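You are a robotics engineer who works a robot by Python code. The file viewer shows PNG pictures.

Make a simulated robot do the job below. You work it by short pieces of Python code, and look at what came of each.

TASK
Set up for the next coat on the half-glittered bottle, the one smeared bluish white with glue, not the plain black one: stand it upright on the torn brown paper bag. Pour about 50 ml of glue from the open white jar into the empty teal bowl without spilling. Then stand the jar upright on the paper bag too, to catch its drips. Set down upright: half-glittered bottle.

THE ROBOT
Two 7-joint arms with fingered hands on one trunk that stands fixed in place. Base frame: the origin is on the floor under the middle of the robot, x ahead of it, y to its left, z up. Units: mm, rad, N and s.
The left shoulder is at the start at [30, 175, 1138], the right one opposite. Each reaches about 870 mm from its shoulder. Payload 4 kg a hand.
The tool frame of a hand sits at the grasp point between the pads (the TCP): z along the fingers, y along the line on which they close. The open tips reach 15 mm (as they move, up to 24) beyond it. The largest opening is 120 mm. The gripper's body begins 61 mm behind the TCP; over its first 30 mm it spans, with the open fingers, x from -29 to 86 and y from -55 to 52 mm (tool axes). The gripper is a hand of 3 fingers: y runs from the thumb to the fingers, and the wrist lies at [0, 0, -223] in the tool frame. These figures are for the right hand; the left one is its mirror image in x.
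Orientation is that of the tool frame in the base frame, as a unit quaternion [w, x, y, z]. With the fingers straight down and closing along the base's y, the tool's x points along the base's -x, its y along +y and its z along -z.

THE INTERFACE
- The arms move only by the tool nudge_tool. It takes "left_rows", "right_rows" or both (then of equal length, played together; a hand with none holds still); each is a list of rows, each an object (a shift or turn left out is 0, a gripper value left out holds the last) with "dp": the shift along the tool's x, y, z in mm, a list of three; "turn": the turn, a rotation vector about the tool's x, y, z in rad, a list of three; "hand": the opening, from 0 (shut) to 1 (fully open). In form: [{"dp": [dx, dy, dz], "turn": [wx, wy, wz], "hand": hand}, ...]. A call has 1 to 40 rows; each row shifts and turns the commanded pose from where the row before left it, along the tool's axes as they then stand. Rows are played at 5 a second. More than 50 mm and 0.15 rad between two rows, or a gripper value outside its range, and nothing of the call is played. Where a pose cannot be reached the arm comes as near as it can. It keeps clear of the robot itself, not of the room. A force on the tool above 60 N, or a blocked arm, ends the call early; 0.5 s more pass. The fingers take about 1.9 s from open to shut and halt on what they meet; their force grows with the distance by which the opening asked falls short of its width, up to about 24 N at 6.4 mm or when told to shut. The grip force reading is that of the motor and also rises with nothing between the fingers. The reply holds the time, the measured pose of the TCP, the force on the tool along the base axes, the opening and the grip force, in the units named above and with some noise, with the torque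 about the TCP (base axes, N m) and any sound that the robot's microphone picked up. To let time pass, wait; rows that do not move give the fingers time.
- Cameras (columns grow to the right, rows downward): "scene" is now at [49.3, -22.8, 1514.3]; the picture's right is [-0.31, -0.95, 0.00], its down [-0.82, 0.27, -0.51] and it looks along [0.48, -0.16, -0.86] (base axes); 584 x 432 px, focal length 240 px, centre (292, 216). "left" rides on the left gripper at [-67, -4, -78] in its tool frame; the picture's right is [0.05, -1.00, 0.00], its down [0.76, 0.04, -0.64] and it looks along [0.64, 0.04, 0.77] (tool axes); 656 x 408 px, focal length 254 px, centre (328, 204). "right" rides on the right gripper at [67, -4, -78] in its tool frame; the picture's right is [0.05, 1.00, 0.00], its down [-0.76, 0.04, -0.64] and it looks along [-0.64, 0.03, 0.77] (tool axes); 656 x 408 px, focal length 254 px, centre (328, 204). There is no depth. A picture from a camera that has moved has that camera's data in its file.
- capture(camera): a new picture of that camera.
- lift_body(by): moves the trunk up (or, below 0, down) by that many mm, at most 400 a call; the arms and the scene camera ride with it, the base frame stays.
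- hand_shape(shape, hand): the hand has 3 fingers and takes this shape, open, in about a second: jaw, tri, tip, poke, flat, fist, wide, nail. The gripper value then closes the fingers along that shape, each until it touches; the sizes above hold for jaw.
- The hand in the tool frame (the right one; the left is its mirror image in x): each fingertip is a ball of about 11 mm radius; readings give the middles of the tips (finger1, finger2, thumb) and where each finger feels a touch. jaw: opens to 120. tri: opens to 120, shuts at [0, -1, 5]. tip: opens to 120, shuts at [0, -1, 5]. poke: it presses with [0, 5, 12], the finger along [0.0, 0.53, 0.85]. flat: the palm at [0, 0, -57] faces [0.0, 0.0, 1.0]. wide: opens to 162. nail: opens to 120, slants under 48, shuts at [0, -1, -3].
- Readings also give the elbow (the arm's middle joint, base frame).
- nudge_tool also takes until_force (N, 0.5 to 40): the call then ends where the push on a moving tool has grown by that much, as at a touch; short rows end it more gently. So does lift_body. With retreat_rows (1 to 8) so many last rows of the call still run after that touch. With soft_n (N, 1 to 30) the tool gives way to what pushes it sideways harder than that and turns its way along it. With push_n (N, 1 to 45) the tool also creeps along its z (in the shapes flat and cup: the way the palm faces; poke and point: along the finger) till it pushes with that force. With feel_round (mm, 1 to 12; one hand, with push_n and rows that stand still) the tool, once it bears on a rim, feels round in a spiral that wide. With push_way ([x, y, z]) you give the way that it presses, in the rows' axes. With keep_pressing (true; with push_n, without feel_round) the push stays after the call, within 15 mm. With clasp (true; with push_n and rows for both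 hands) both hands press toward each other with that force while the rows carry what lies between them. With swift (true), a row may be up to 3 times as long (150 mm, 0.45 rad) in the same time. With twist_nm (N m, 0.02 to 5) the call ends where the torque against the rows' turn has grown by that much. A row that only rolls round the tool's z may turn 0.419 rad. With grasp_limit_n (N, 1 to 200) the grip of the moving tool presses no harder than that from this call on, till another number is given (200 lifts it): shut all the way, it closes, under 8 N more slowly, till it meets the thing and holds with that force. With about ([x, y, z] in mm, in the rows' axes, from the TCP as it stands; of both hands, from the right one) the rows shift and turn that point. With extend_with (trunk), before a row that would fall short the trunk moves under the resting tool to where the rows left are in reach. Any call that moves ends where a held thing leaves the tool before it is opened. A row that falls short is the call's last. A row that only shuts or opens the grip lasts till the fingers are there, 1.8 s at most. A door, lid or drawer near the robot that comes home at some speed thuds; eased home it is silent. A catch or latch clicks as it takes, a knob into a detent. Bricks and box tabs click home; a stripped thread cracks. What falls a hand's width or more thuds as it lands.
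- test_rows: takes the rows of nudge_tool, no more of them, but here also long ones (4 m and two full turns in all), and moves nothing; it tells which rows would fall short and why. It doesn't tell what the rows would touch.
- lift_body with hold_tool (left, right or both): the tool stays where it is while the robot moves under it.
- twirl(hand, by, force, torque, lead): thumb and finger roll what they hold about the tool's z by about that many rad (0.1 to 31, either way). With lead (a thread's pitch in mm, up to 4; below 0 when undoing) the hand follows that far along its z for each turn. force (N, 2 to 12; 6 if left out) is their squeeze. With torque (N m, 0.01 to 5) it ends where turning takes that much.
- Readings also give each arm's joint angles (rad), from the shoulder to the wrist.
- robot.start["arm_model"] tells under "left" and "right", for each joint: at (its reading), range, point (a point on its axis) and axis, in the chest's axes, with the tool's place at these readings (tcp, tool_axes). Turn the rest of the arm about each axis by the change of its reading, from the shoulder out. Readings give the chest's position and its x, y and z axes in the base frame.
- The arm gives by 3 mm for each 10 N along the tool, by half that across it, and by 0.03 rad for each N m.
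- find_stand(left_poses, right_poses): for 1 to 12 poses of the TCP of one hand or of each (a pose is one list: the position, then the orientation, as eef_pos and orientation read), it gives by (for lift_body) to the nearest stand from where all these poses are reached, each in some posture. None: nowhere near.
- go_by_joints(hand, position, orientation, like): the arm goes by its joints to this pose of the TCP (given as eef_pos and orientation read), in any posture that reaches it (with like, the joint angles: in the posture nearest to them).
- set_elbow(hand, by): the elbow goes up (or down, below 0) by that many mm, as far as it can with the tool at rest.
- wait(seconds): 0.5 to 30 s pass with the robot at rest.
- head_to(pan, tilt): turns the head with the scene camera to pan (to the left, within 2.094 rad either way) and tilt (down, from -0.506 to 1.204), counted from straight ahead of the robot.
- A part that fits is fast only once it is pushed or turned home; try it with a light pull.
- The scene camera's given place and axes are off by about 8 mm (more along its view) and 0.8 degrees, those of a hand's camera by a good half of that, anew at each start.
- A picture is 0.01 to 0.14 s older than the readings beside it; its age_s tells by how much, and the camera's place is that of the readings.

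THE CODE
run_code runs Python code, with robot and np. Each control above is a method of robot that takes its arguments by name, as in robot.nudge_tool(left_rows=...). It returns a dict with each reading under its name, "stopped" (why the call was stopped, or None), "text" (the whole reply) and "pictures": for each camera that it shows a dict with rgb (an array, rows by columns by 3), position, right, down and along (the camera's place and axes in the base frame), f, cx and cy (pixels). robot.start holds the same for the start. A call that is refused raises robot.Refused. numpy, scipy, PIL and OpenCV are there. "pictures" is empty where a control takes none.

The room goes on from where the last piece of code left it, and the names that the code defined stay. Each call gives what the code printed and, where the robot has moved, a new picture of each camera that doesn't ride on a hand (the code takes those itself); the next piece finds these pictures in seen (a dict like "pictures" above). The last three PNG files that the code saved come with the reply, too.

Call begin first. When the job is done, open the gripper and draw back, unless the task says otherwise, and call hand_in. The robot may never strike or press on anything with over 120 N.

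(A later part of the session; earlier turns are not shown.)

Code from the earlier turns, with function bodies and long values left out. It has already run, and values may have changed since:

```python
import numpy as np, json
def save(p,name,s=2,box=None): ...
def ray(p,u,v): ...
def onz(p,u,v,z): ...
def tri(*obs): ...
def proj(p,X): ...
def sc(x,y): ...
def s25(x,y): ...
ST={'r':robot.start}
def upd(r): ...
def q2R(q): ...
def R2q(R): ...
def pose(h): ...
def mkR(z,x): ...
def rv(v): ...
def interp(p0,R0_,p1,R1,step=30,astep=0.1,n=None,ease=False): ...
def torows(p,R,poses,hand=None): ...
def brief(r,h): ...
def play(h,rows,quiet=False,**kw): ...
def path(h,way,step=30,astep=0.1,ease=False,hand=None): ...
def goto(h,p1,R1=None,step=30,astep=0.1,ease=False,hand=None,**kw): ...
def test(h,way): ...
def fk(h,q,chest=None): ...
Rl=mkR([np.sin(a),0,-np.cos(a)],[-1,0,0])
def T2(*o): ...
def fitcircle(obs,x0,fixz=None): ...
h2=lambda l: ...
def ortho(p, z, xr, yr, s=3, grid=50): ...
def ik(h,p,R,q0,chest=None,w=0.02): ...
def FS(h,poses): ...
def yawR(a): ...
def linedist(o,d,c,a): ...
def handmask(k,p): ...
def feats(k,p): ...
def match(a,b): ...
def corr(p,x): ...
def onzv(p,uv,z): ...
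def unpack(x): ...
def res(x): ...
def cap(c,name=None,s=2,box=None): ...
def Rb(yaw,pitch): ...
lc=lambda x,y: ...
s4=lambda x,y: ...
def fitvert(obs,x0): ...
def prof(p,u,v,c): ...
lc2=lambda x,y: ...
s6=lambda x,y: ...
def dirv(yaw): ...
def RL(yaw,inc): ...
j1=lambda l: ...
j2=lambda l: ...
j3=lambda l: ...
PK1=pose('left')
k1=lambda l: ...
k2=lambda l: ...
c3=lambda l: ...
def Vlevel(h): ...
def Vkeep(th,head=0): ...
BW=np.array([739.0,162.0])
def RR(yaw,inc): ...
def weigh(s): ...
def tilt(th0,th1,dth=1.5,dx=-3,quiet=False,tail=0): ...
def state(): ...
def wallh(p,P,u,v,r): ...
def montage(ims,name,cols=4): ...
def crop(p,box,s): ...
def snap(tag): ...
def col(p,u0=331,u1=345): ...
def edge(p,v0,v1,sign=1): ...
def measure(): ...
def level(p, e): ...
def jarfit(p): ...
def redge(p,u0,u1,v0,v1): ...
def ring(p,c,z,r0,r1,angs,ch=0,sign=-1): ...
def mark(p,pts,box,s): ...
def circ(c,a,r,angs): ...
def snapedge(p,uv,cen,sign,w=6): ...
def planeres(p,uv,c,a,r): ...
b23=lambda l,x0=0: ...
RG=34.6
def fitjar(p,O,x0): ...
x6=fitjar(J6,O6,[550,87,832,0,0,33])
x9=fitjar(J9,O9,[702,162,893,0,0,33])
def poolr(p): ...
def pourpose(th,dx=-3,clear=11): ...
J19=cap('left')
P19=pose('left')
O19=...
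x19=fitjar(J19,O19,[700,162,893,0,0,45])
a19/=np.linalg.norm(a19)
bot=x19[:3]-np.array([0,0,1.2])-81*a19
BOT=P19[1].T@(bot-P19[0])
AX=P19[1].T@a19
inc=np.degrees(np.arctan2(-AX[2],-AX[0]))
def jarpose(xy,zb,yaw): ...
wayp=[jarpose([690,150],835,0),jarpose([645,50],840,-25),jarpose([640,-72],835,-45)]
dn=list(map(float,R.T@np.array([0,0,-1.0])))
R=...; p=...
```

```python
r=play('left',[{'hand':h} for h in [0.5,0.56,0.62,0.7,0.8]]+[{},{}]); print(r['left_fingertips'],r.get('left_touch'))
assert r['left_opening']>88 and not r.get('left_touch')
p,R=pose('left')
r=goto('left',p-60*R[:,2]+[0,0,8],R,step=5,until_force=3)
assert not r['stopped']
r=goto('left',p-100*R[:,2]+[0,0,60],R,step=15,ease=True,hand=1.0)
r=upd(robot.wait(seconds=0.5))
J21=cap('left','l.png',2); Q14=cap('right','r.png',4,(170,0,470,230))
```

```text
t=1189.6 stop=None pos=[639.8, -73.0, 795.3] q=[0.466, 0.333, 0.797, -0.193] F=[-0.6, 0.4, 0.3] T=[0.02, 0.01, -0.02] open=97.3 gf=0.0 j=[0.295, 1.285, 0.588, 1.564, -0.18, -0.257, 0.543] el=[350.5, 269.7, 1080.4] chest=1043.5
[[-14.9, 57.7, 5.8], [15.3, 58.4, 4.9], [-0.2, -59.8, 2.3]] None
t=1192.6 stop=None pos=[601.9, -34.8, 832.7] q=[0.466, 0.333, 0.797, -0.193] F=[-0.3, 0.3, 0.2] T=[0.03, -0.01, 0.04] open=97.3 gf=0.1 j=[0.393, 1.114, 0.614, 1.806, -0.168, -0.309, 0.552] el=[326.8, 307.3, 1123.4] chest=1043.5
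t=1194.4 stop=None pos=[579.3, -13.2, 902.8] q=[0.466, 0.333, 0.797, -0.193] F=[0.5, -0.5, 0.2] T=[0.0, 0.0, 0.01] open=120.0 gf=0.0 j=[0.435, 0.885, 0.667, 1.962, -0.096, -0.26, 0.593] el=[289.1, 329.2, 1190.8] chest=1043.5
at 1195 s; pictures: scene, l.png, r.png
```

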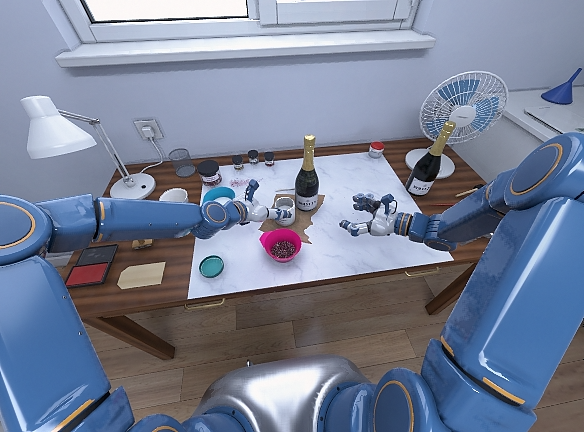

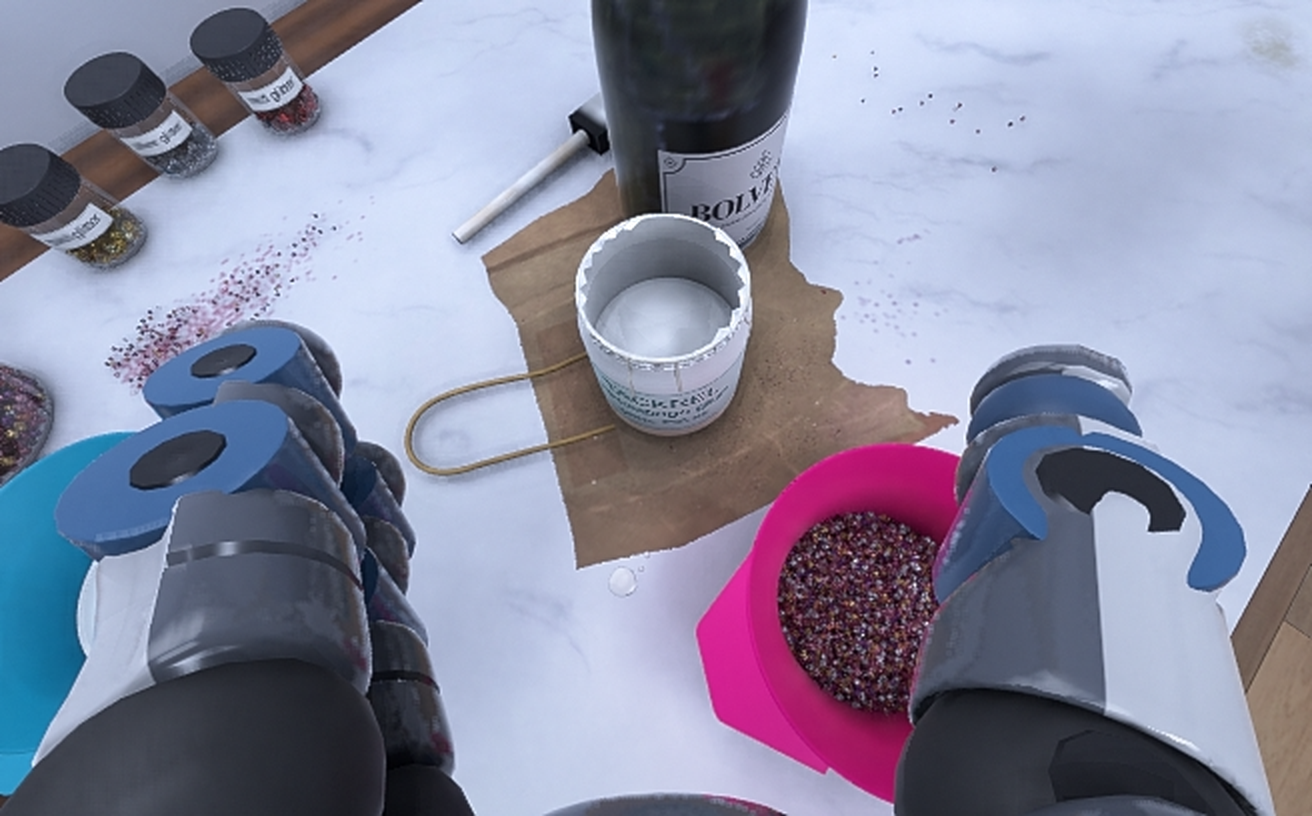

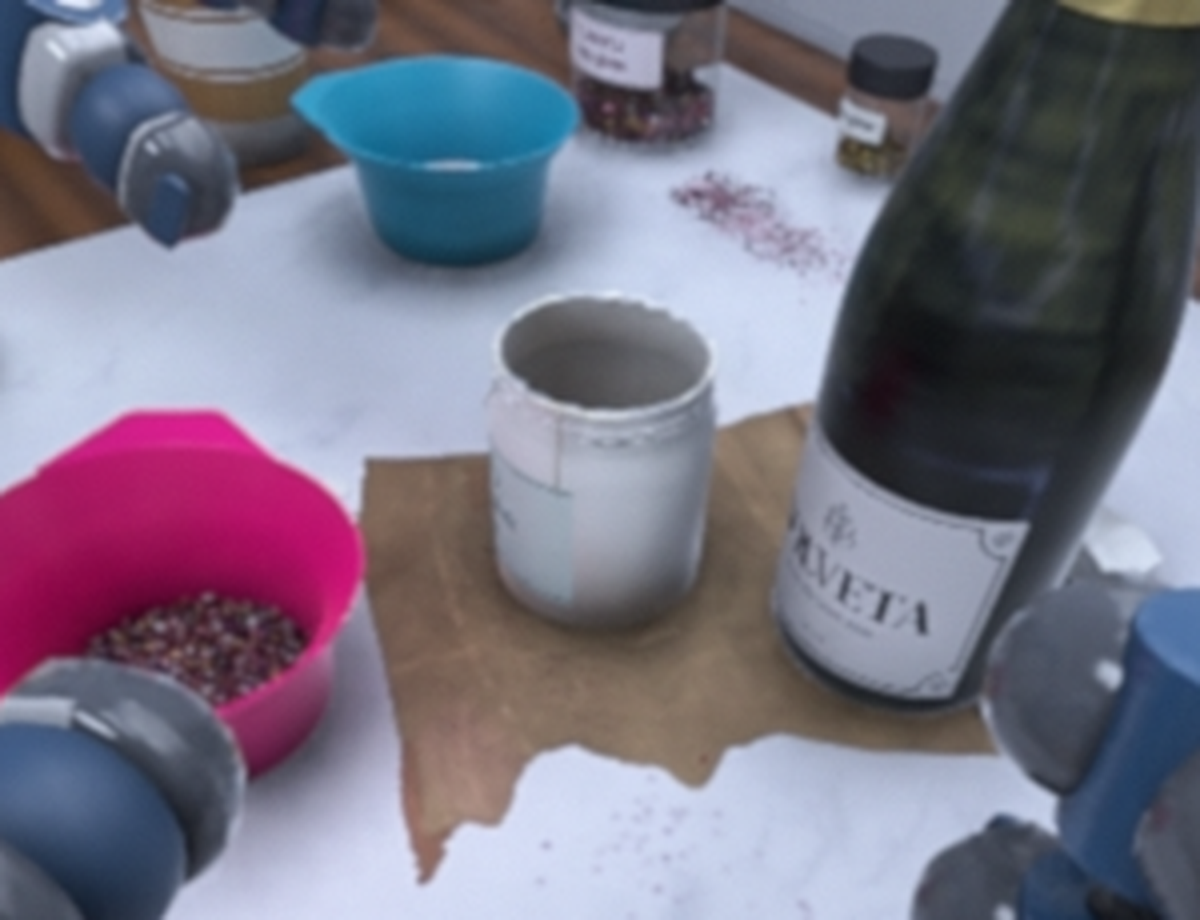

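```python
goto('left',[560,120,930],RL(-15,30),step=25,ease=True)
goto('left',PK1[0],PK1[1],step=20,ease=True); weigh(0.5)
K3=cap('left','a.png',3,(160,0,500,330))
goto('left',[600,113,1030],Rl,step=25,ease=True); weigh(0.5)
K4=cap('left','b.png',2)
goto('left',[430,220,1060],RL(-10,50),step=30,ease=True)
goto('right',[400,-350,1020],RR(30,35),step=30,ease=True,hand=1.0)
weigh(2)
S9=cap('scene','s.png',2.5)
print(ST['r']['left_opening'],ST['r']['right_opening'])
print('pool',fitcircle([(K3,ring(K3,BW,763,34,50,range(-80,81,10))),(K4,ring(K4,BW,763,34,50,range(-170,171,20)))],[739,162,763,42]))
```

```text
t=1197.1 stop=None pos=[557.2, 121.3, 932.1] q=[0.496, 0.11, 0.859, -0.069] F=[-0.4, 0.7, 0.2] T=[-0.01, 0.01, 0.0] open=119.7 gf=0.0 j=[0.487, 0.6, 0.574, 2.253, 0.213, -0.651, 0.716] el=[225.7, 341.0, 1259.7] chest=1043.5
t=1199.0 stop=None pos=[627.0, 159.5, 879.2] q=[0.5, 0.003, 0.866, 0.004] F=[0.1, -0.6, -0.5] T=[0.01, 0.03, 0.01] open=119.6 gf=0.1 j=[0.368, 0.817, 0.449, 2.002, 0.389, -0.805, 0.661] el=[287.7, 321.0, 1207.7] chest=1043.5
t=1202.7 stop=None pos=[597.5, 113.2, 1033.2] q=[0.303, -0.001, 0.953, 0.001] F=[0.8, 0.2, 0.2] T=[0.01, -0.02, 0.0] open=119.6 gf=0.0 j=[0.059, 0.494, 0.431, 1.703, 2.037, -0.726, -0.634] el=[217.8, 267.6, 1305.6] chest=1043.5
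t=1205.9 stop=None pos=[432.2, 220.5, 1061.6] q=[0.338, 0.081, 0.937, -0.032] F=[0.3, -0.6, 0.5] T=[0.04, -0.01, -0.02] open=119.2 gf=0.1 j=[0.25, -0.168, 0.216, 2.29, 2.81, -0.34, -1.614] el=[13.2, 277.7, 1359.8] chest=1043.7
t=1208.0 stop=None pos=[401.1, -350.3, 1022.1] q=[-0.119, 0.855, 0.231, 0.449] F=[0.2, -0.1, -0.7] T=[-0.02, 0.0, 0.04] open=119.3 gf=0.0 j=[0.389, -0.031, -0.4, 2.201, -2.08, -0.81, 2.531] el=[47.0, -308.3, 1347.7] chest=1043.7
119.2 119.2
pool (array([740.63, 162.84, 763.04,  41.5 ]), np.float64(1.546129508837268))
at 1210 s; pictures: scene, a.png, b.png, s.png
```

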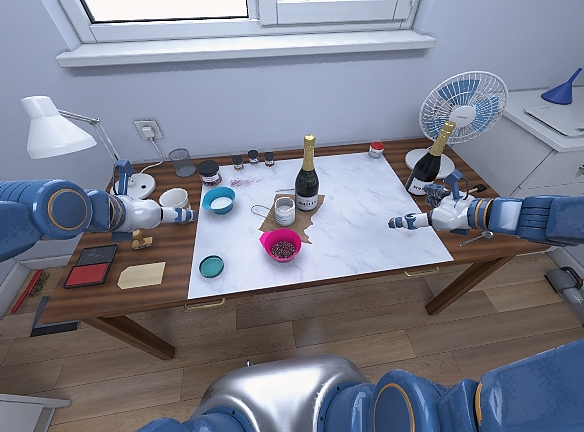

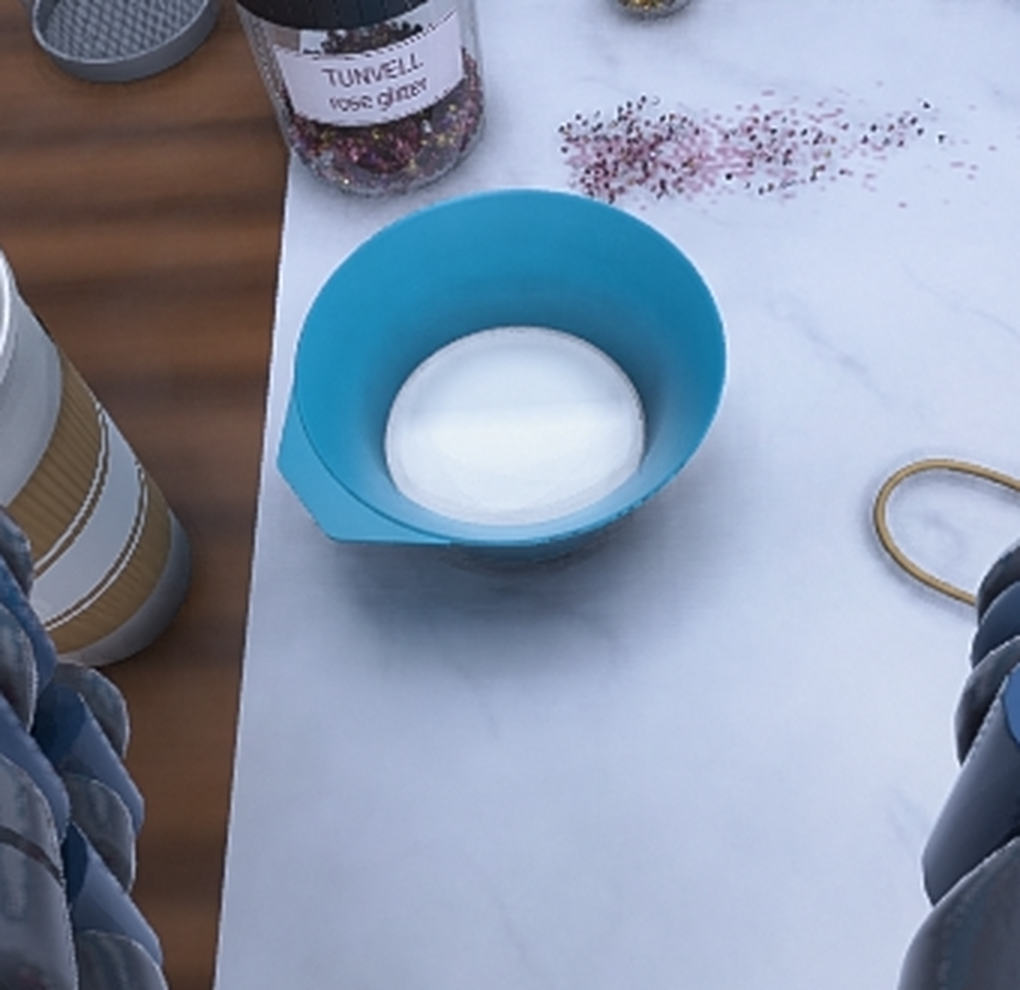

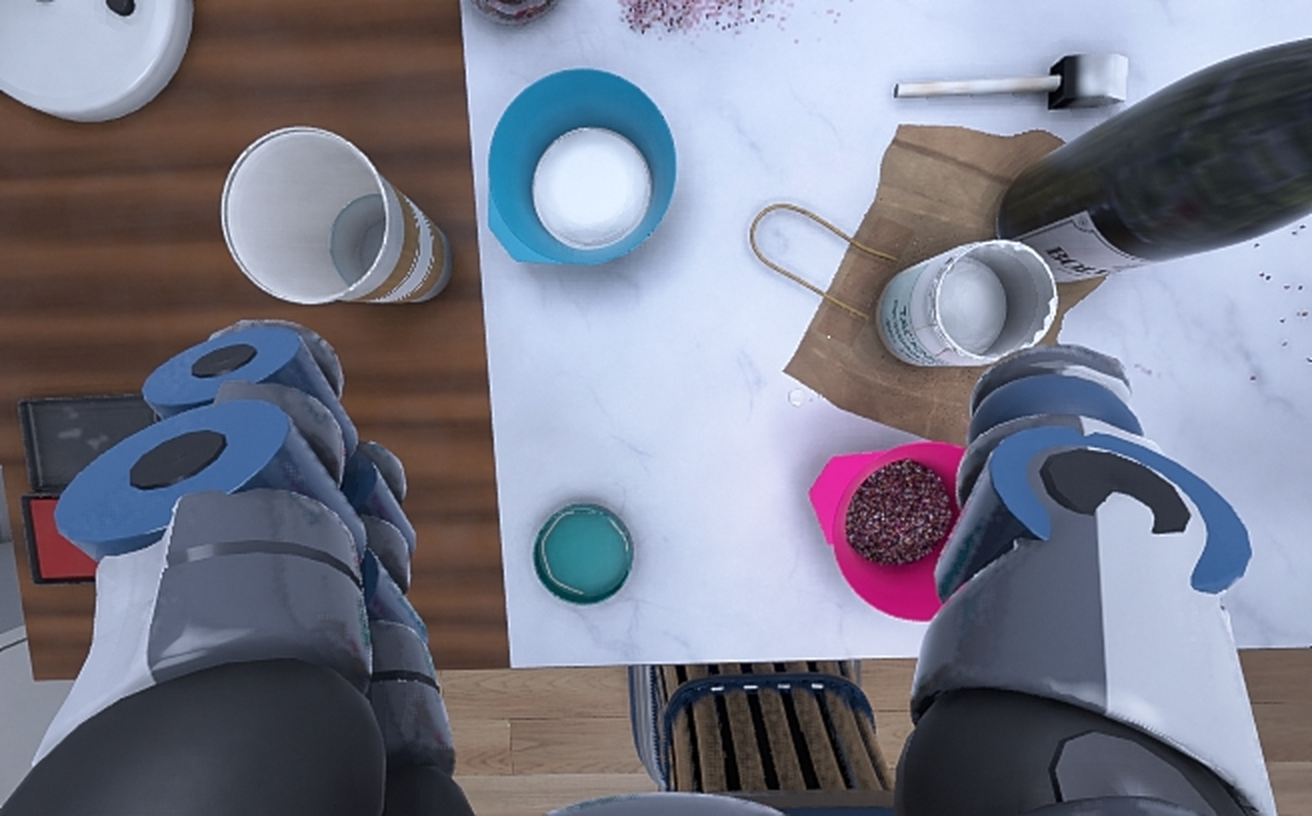

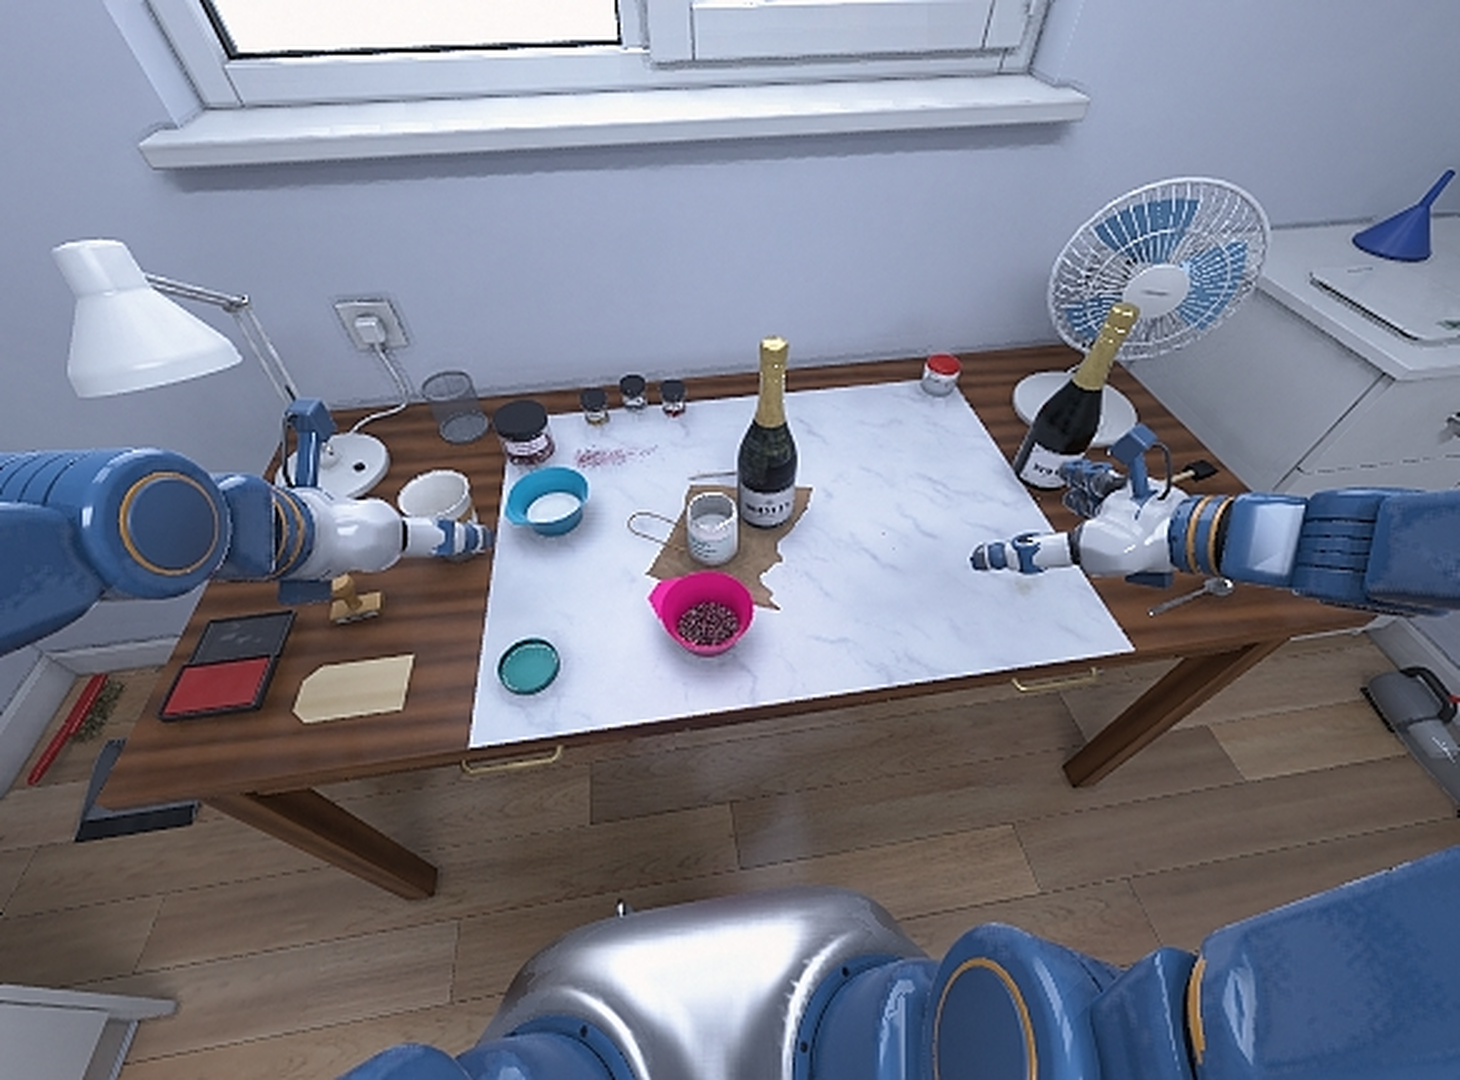

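Request:
hand_in()

```text
Handed in.
```

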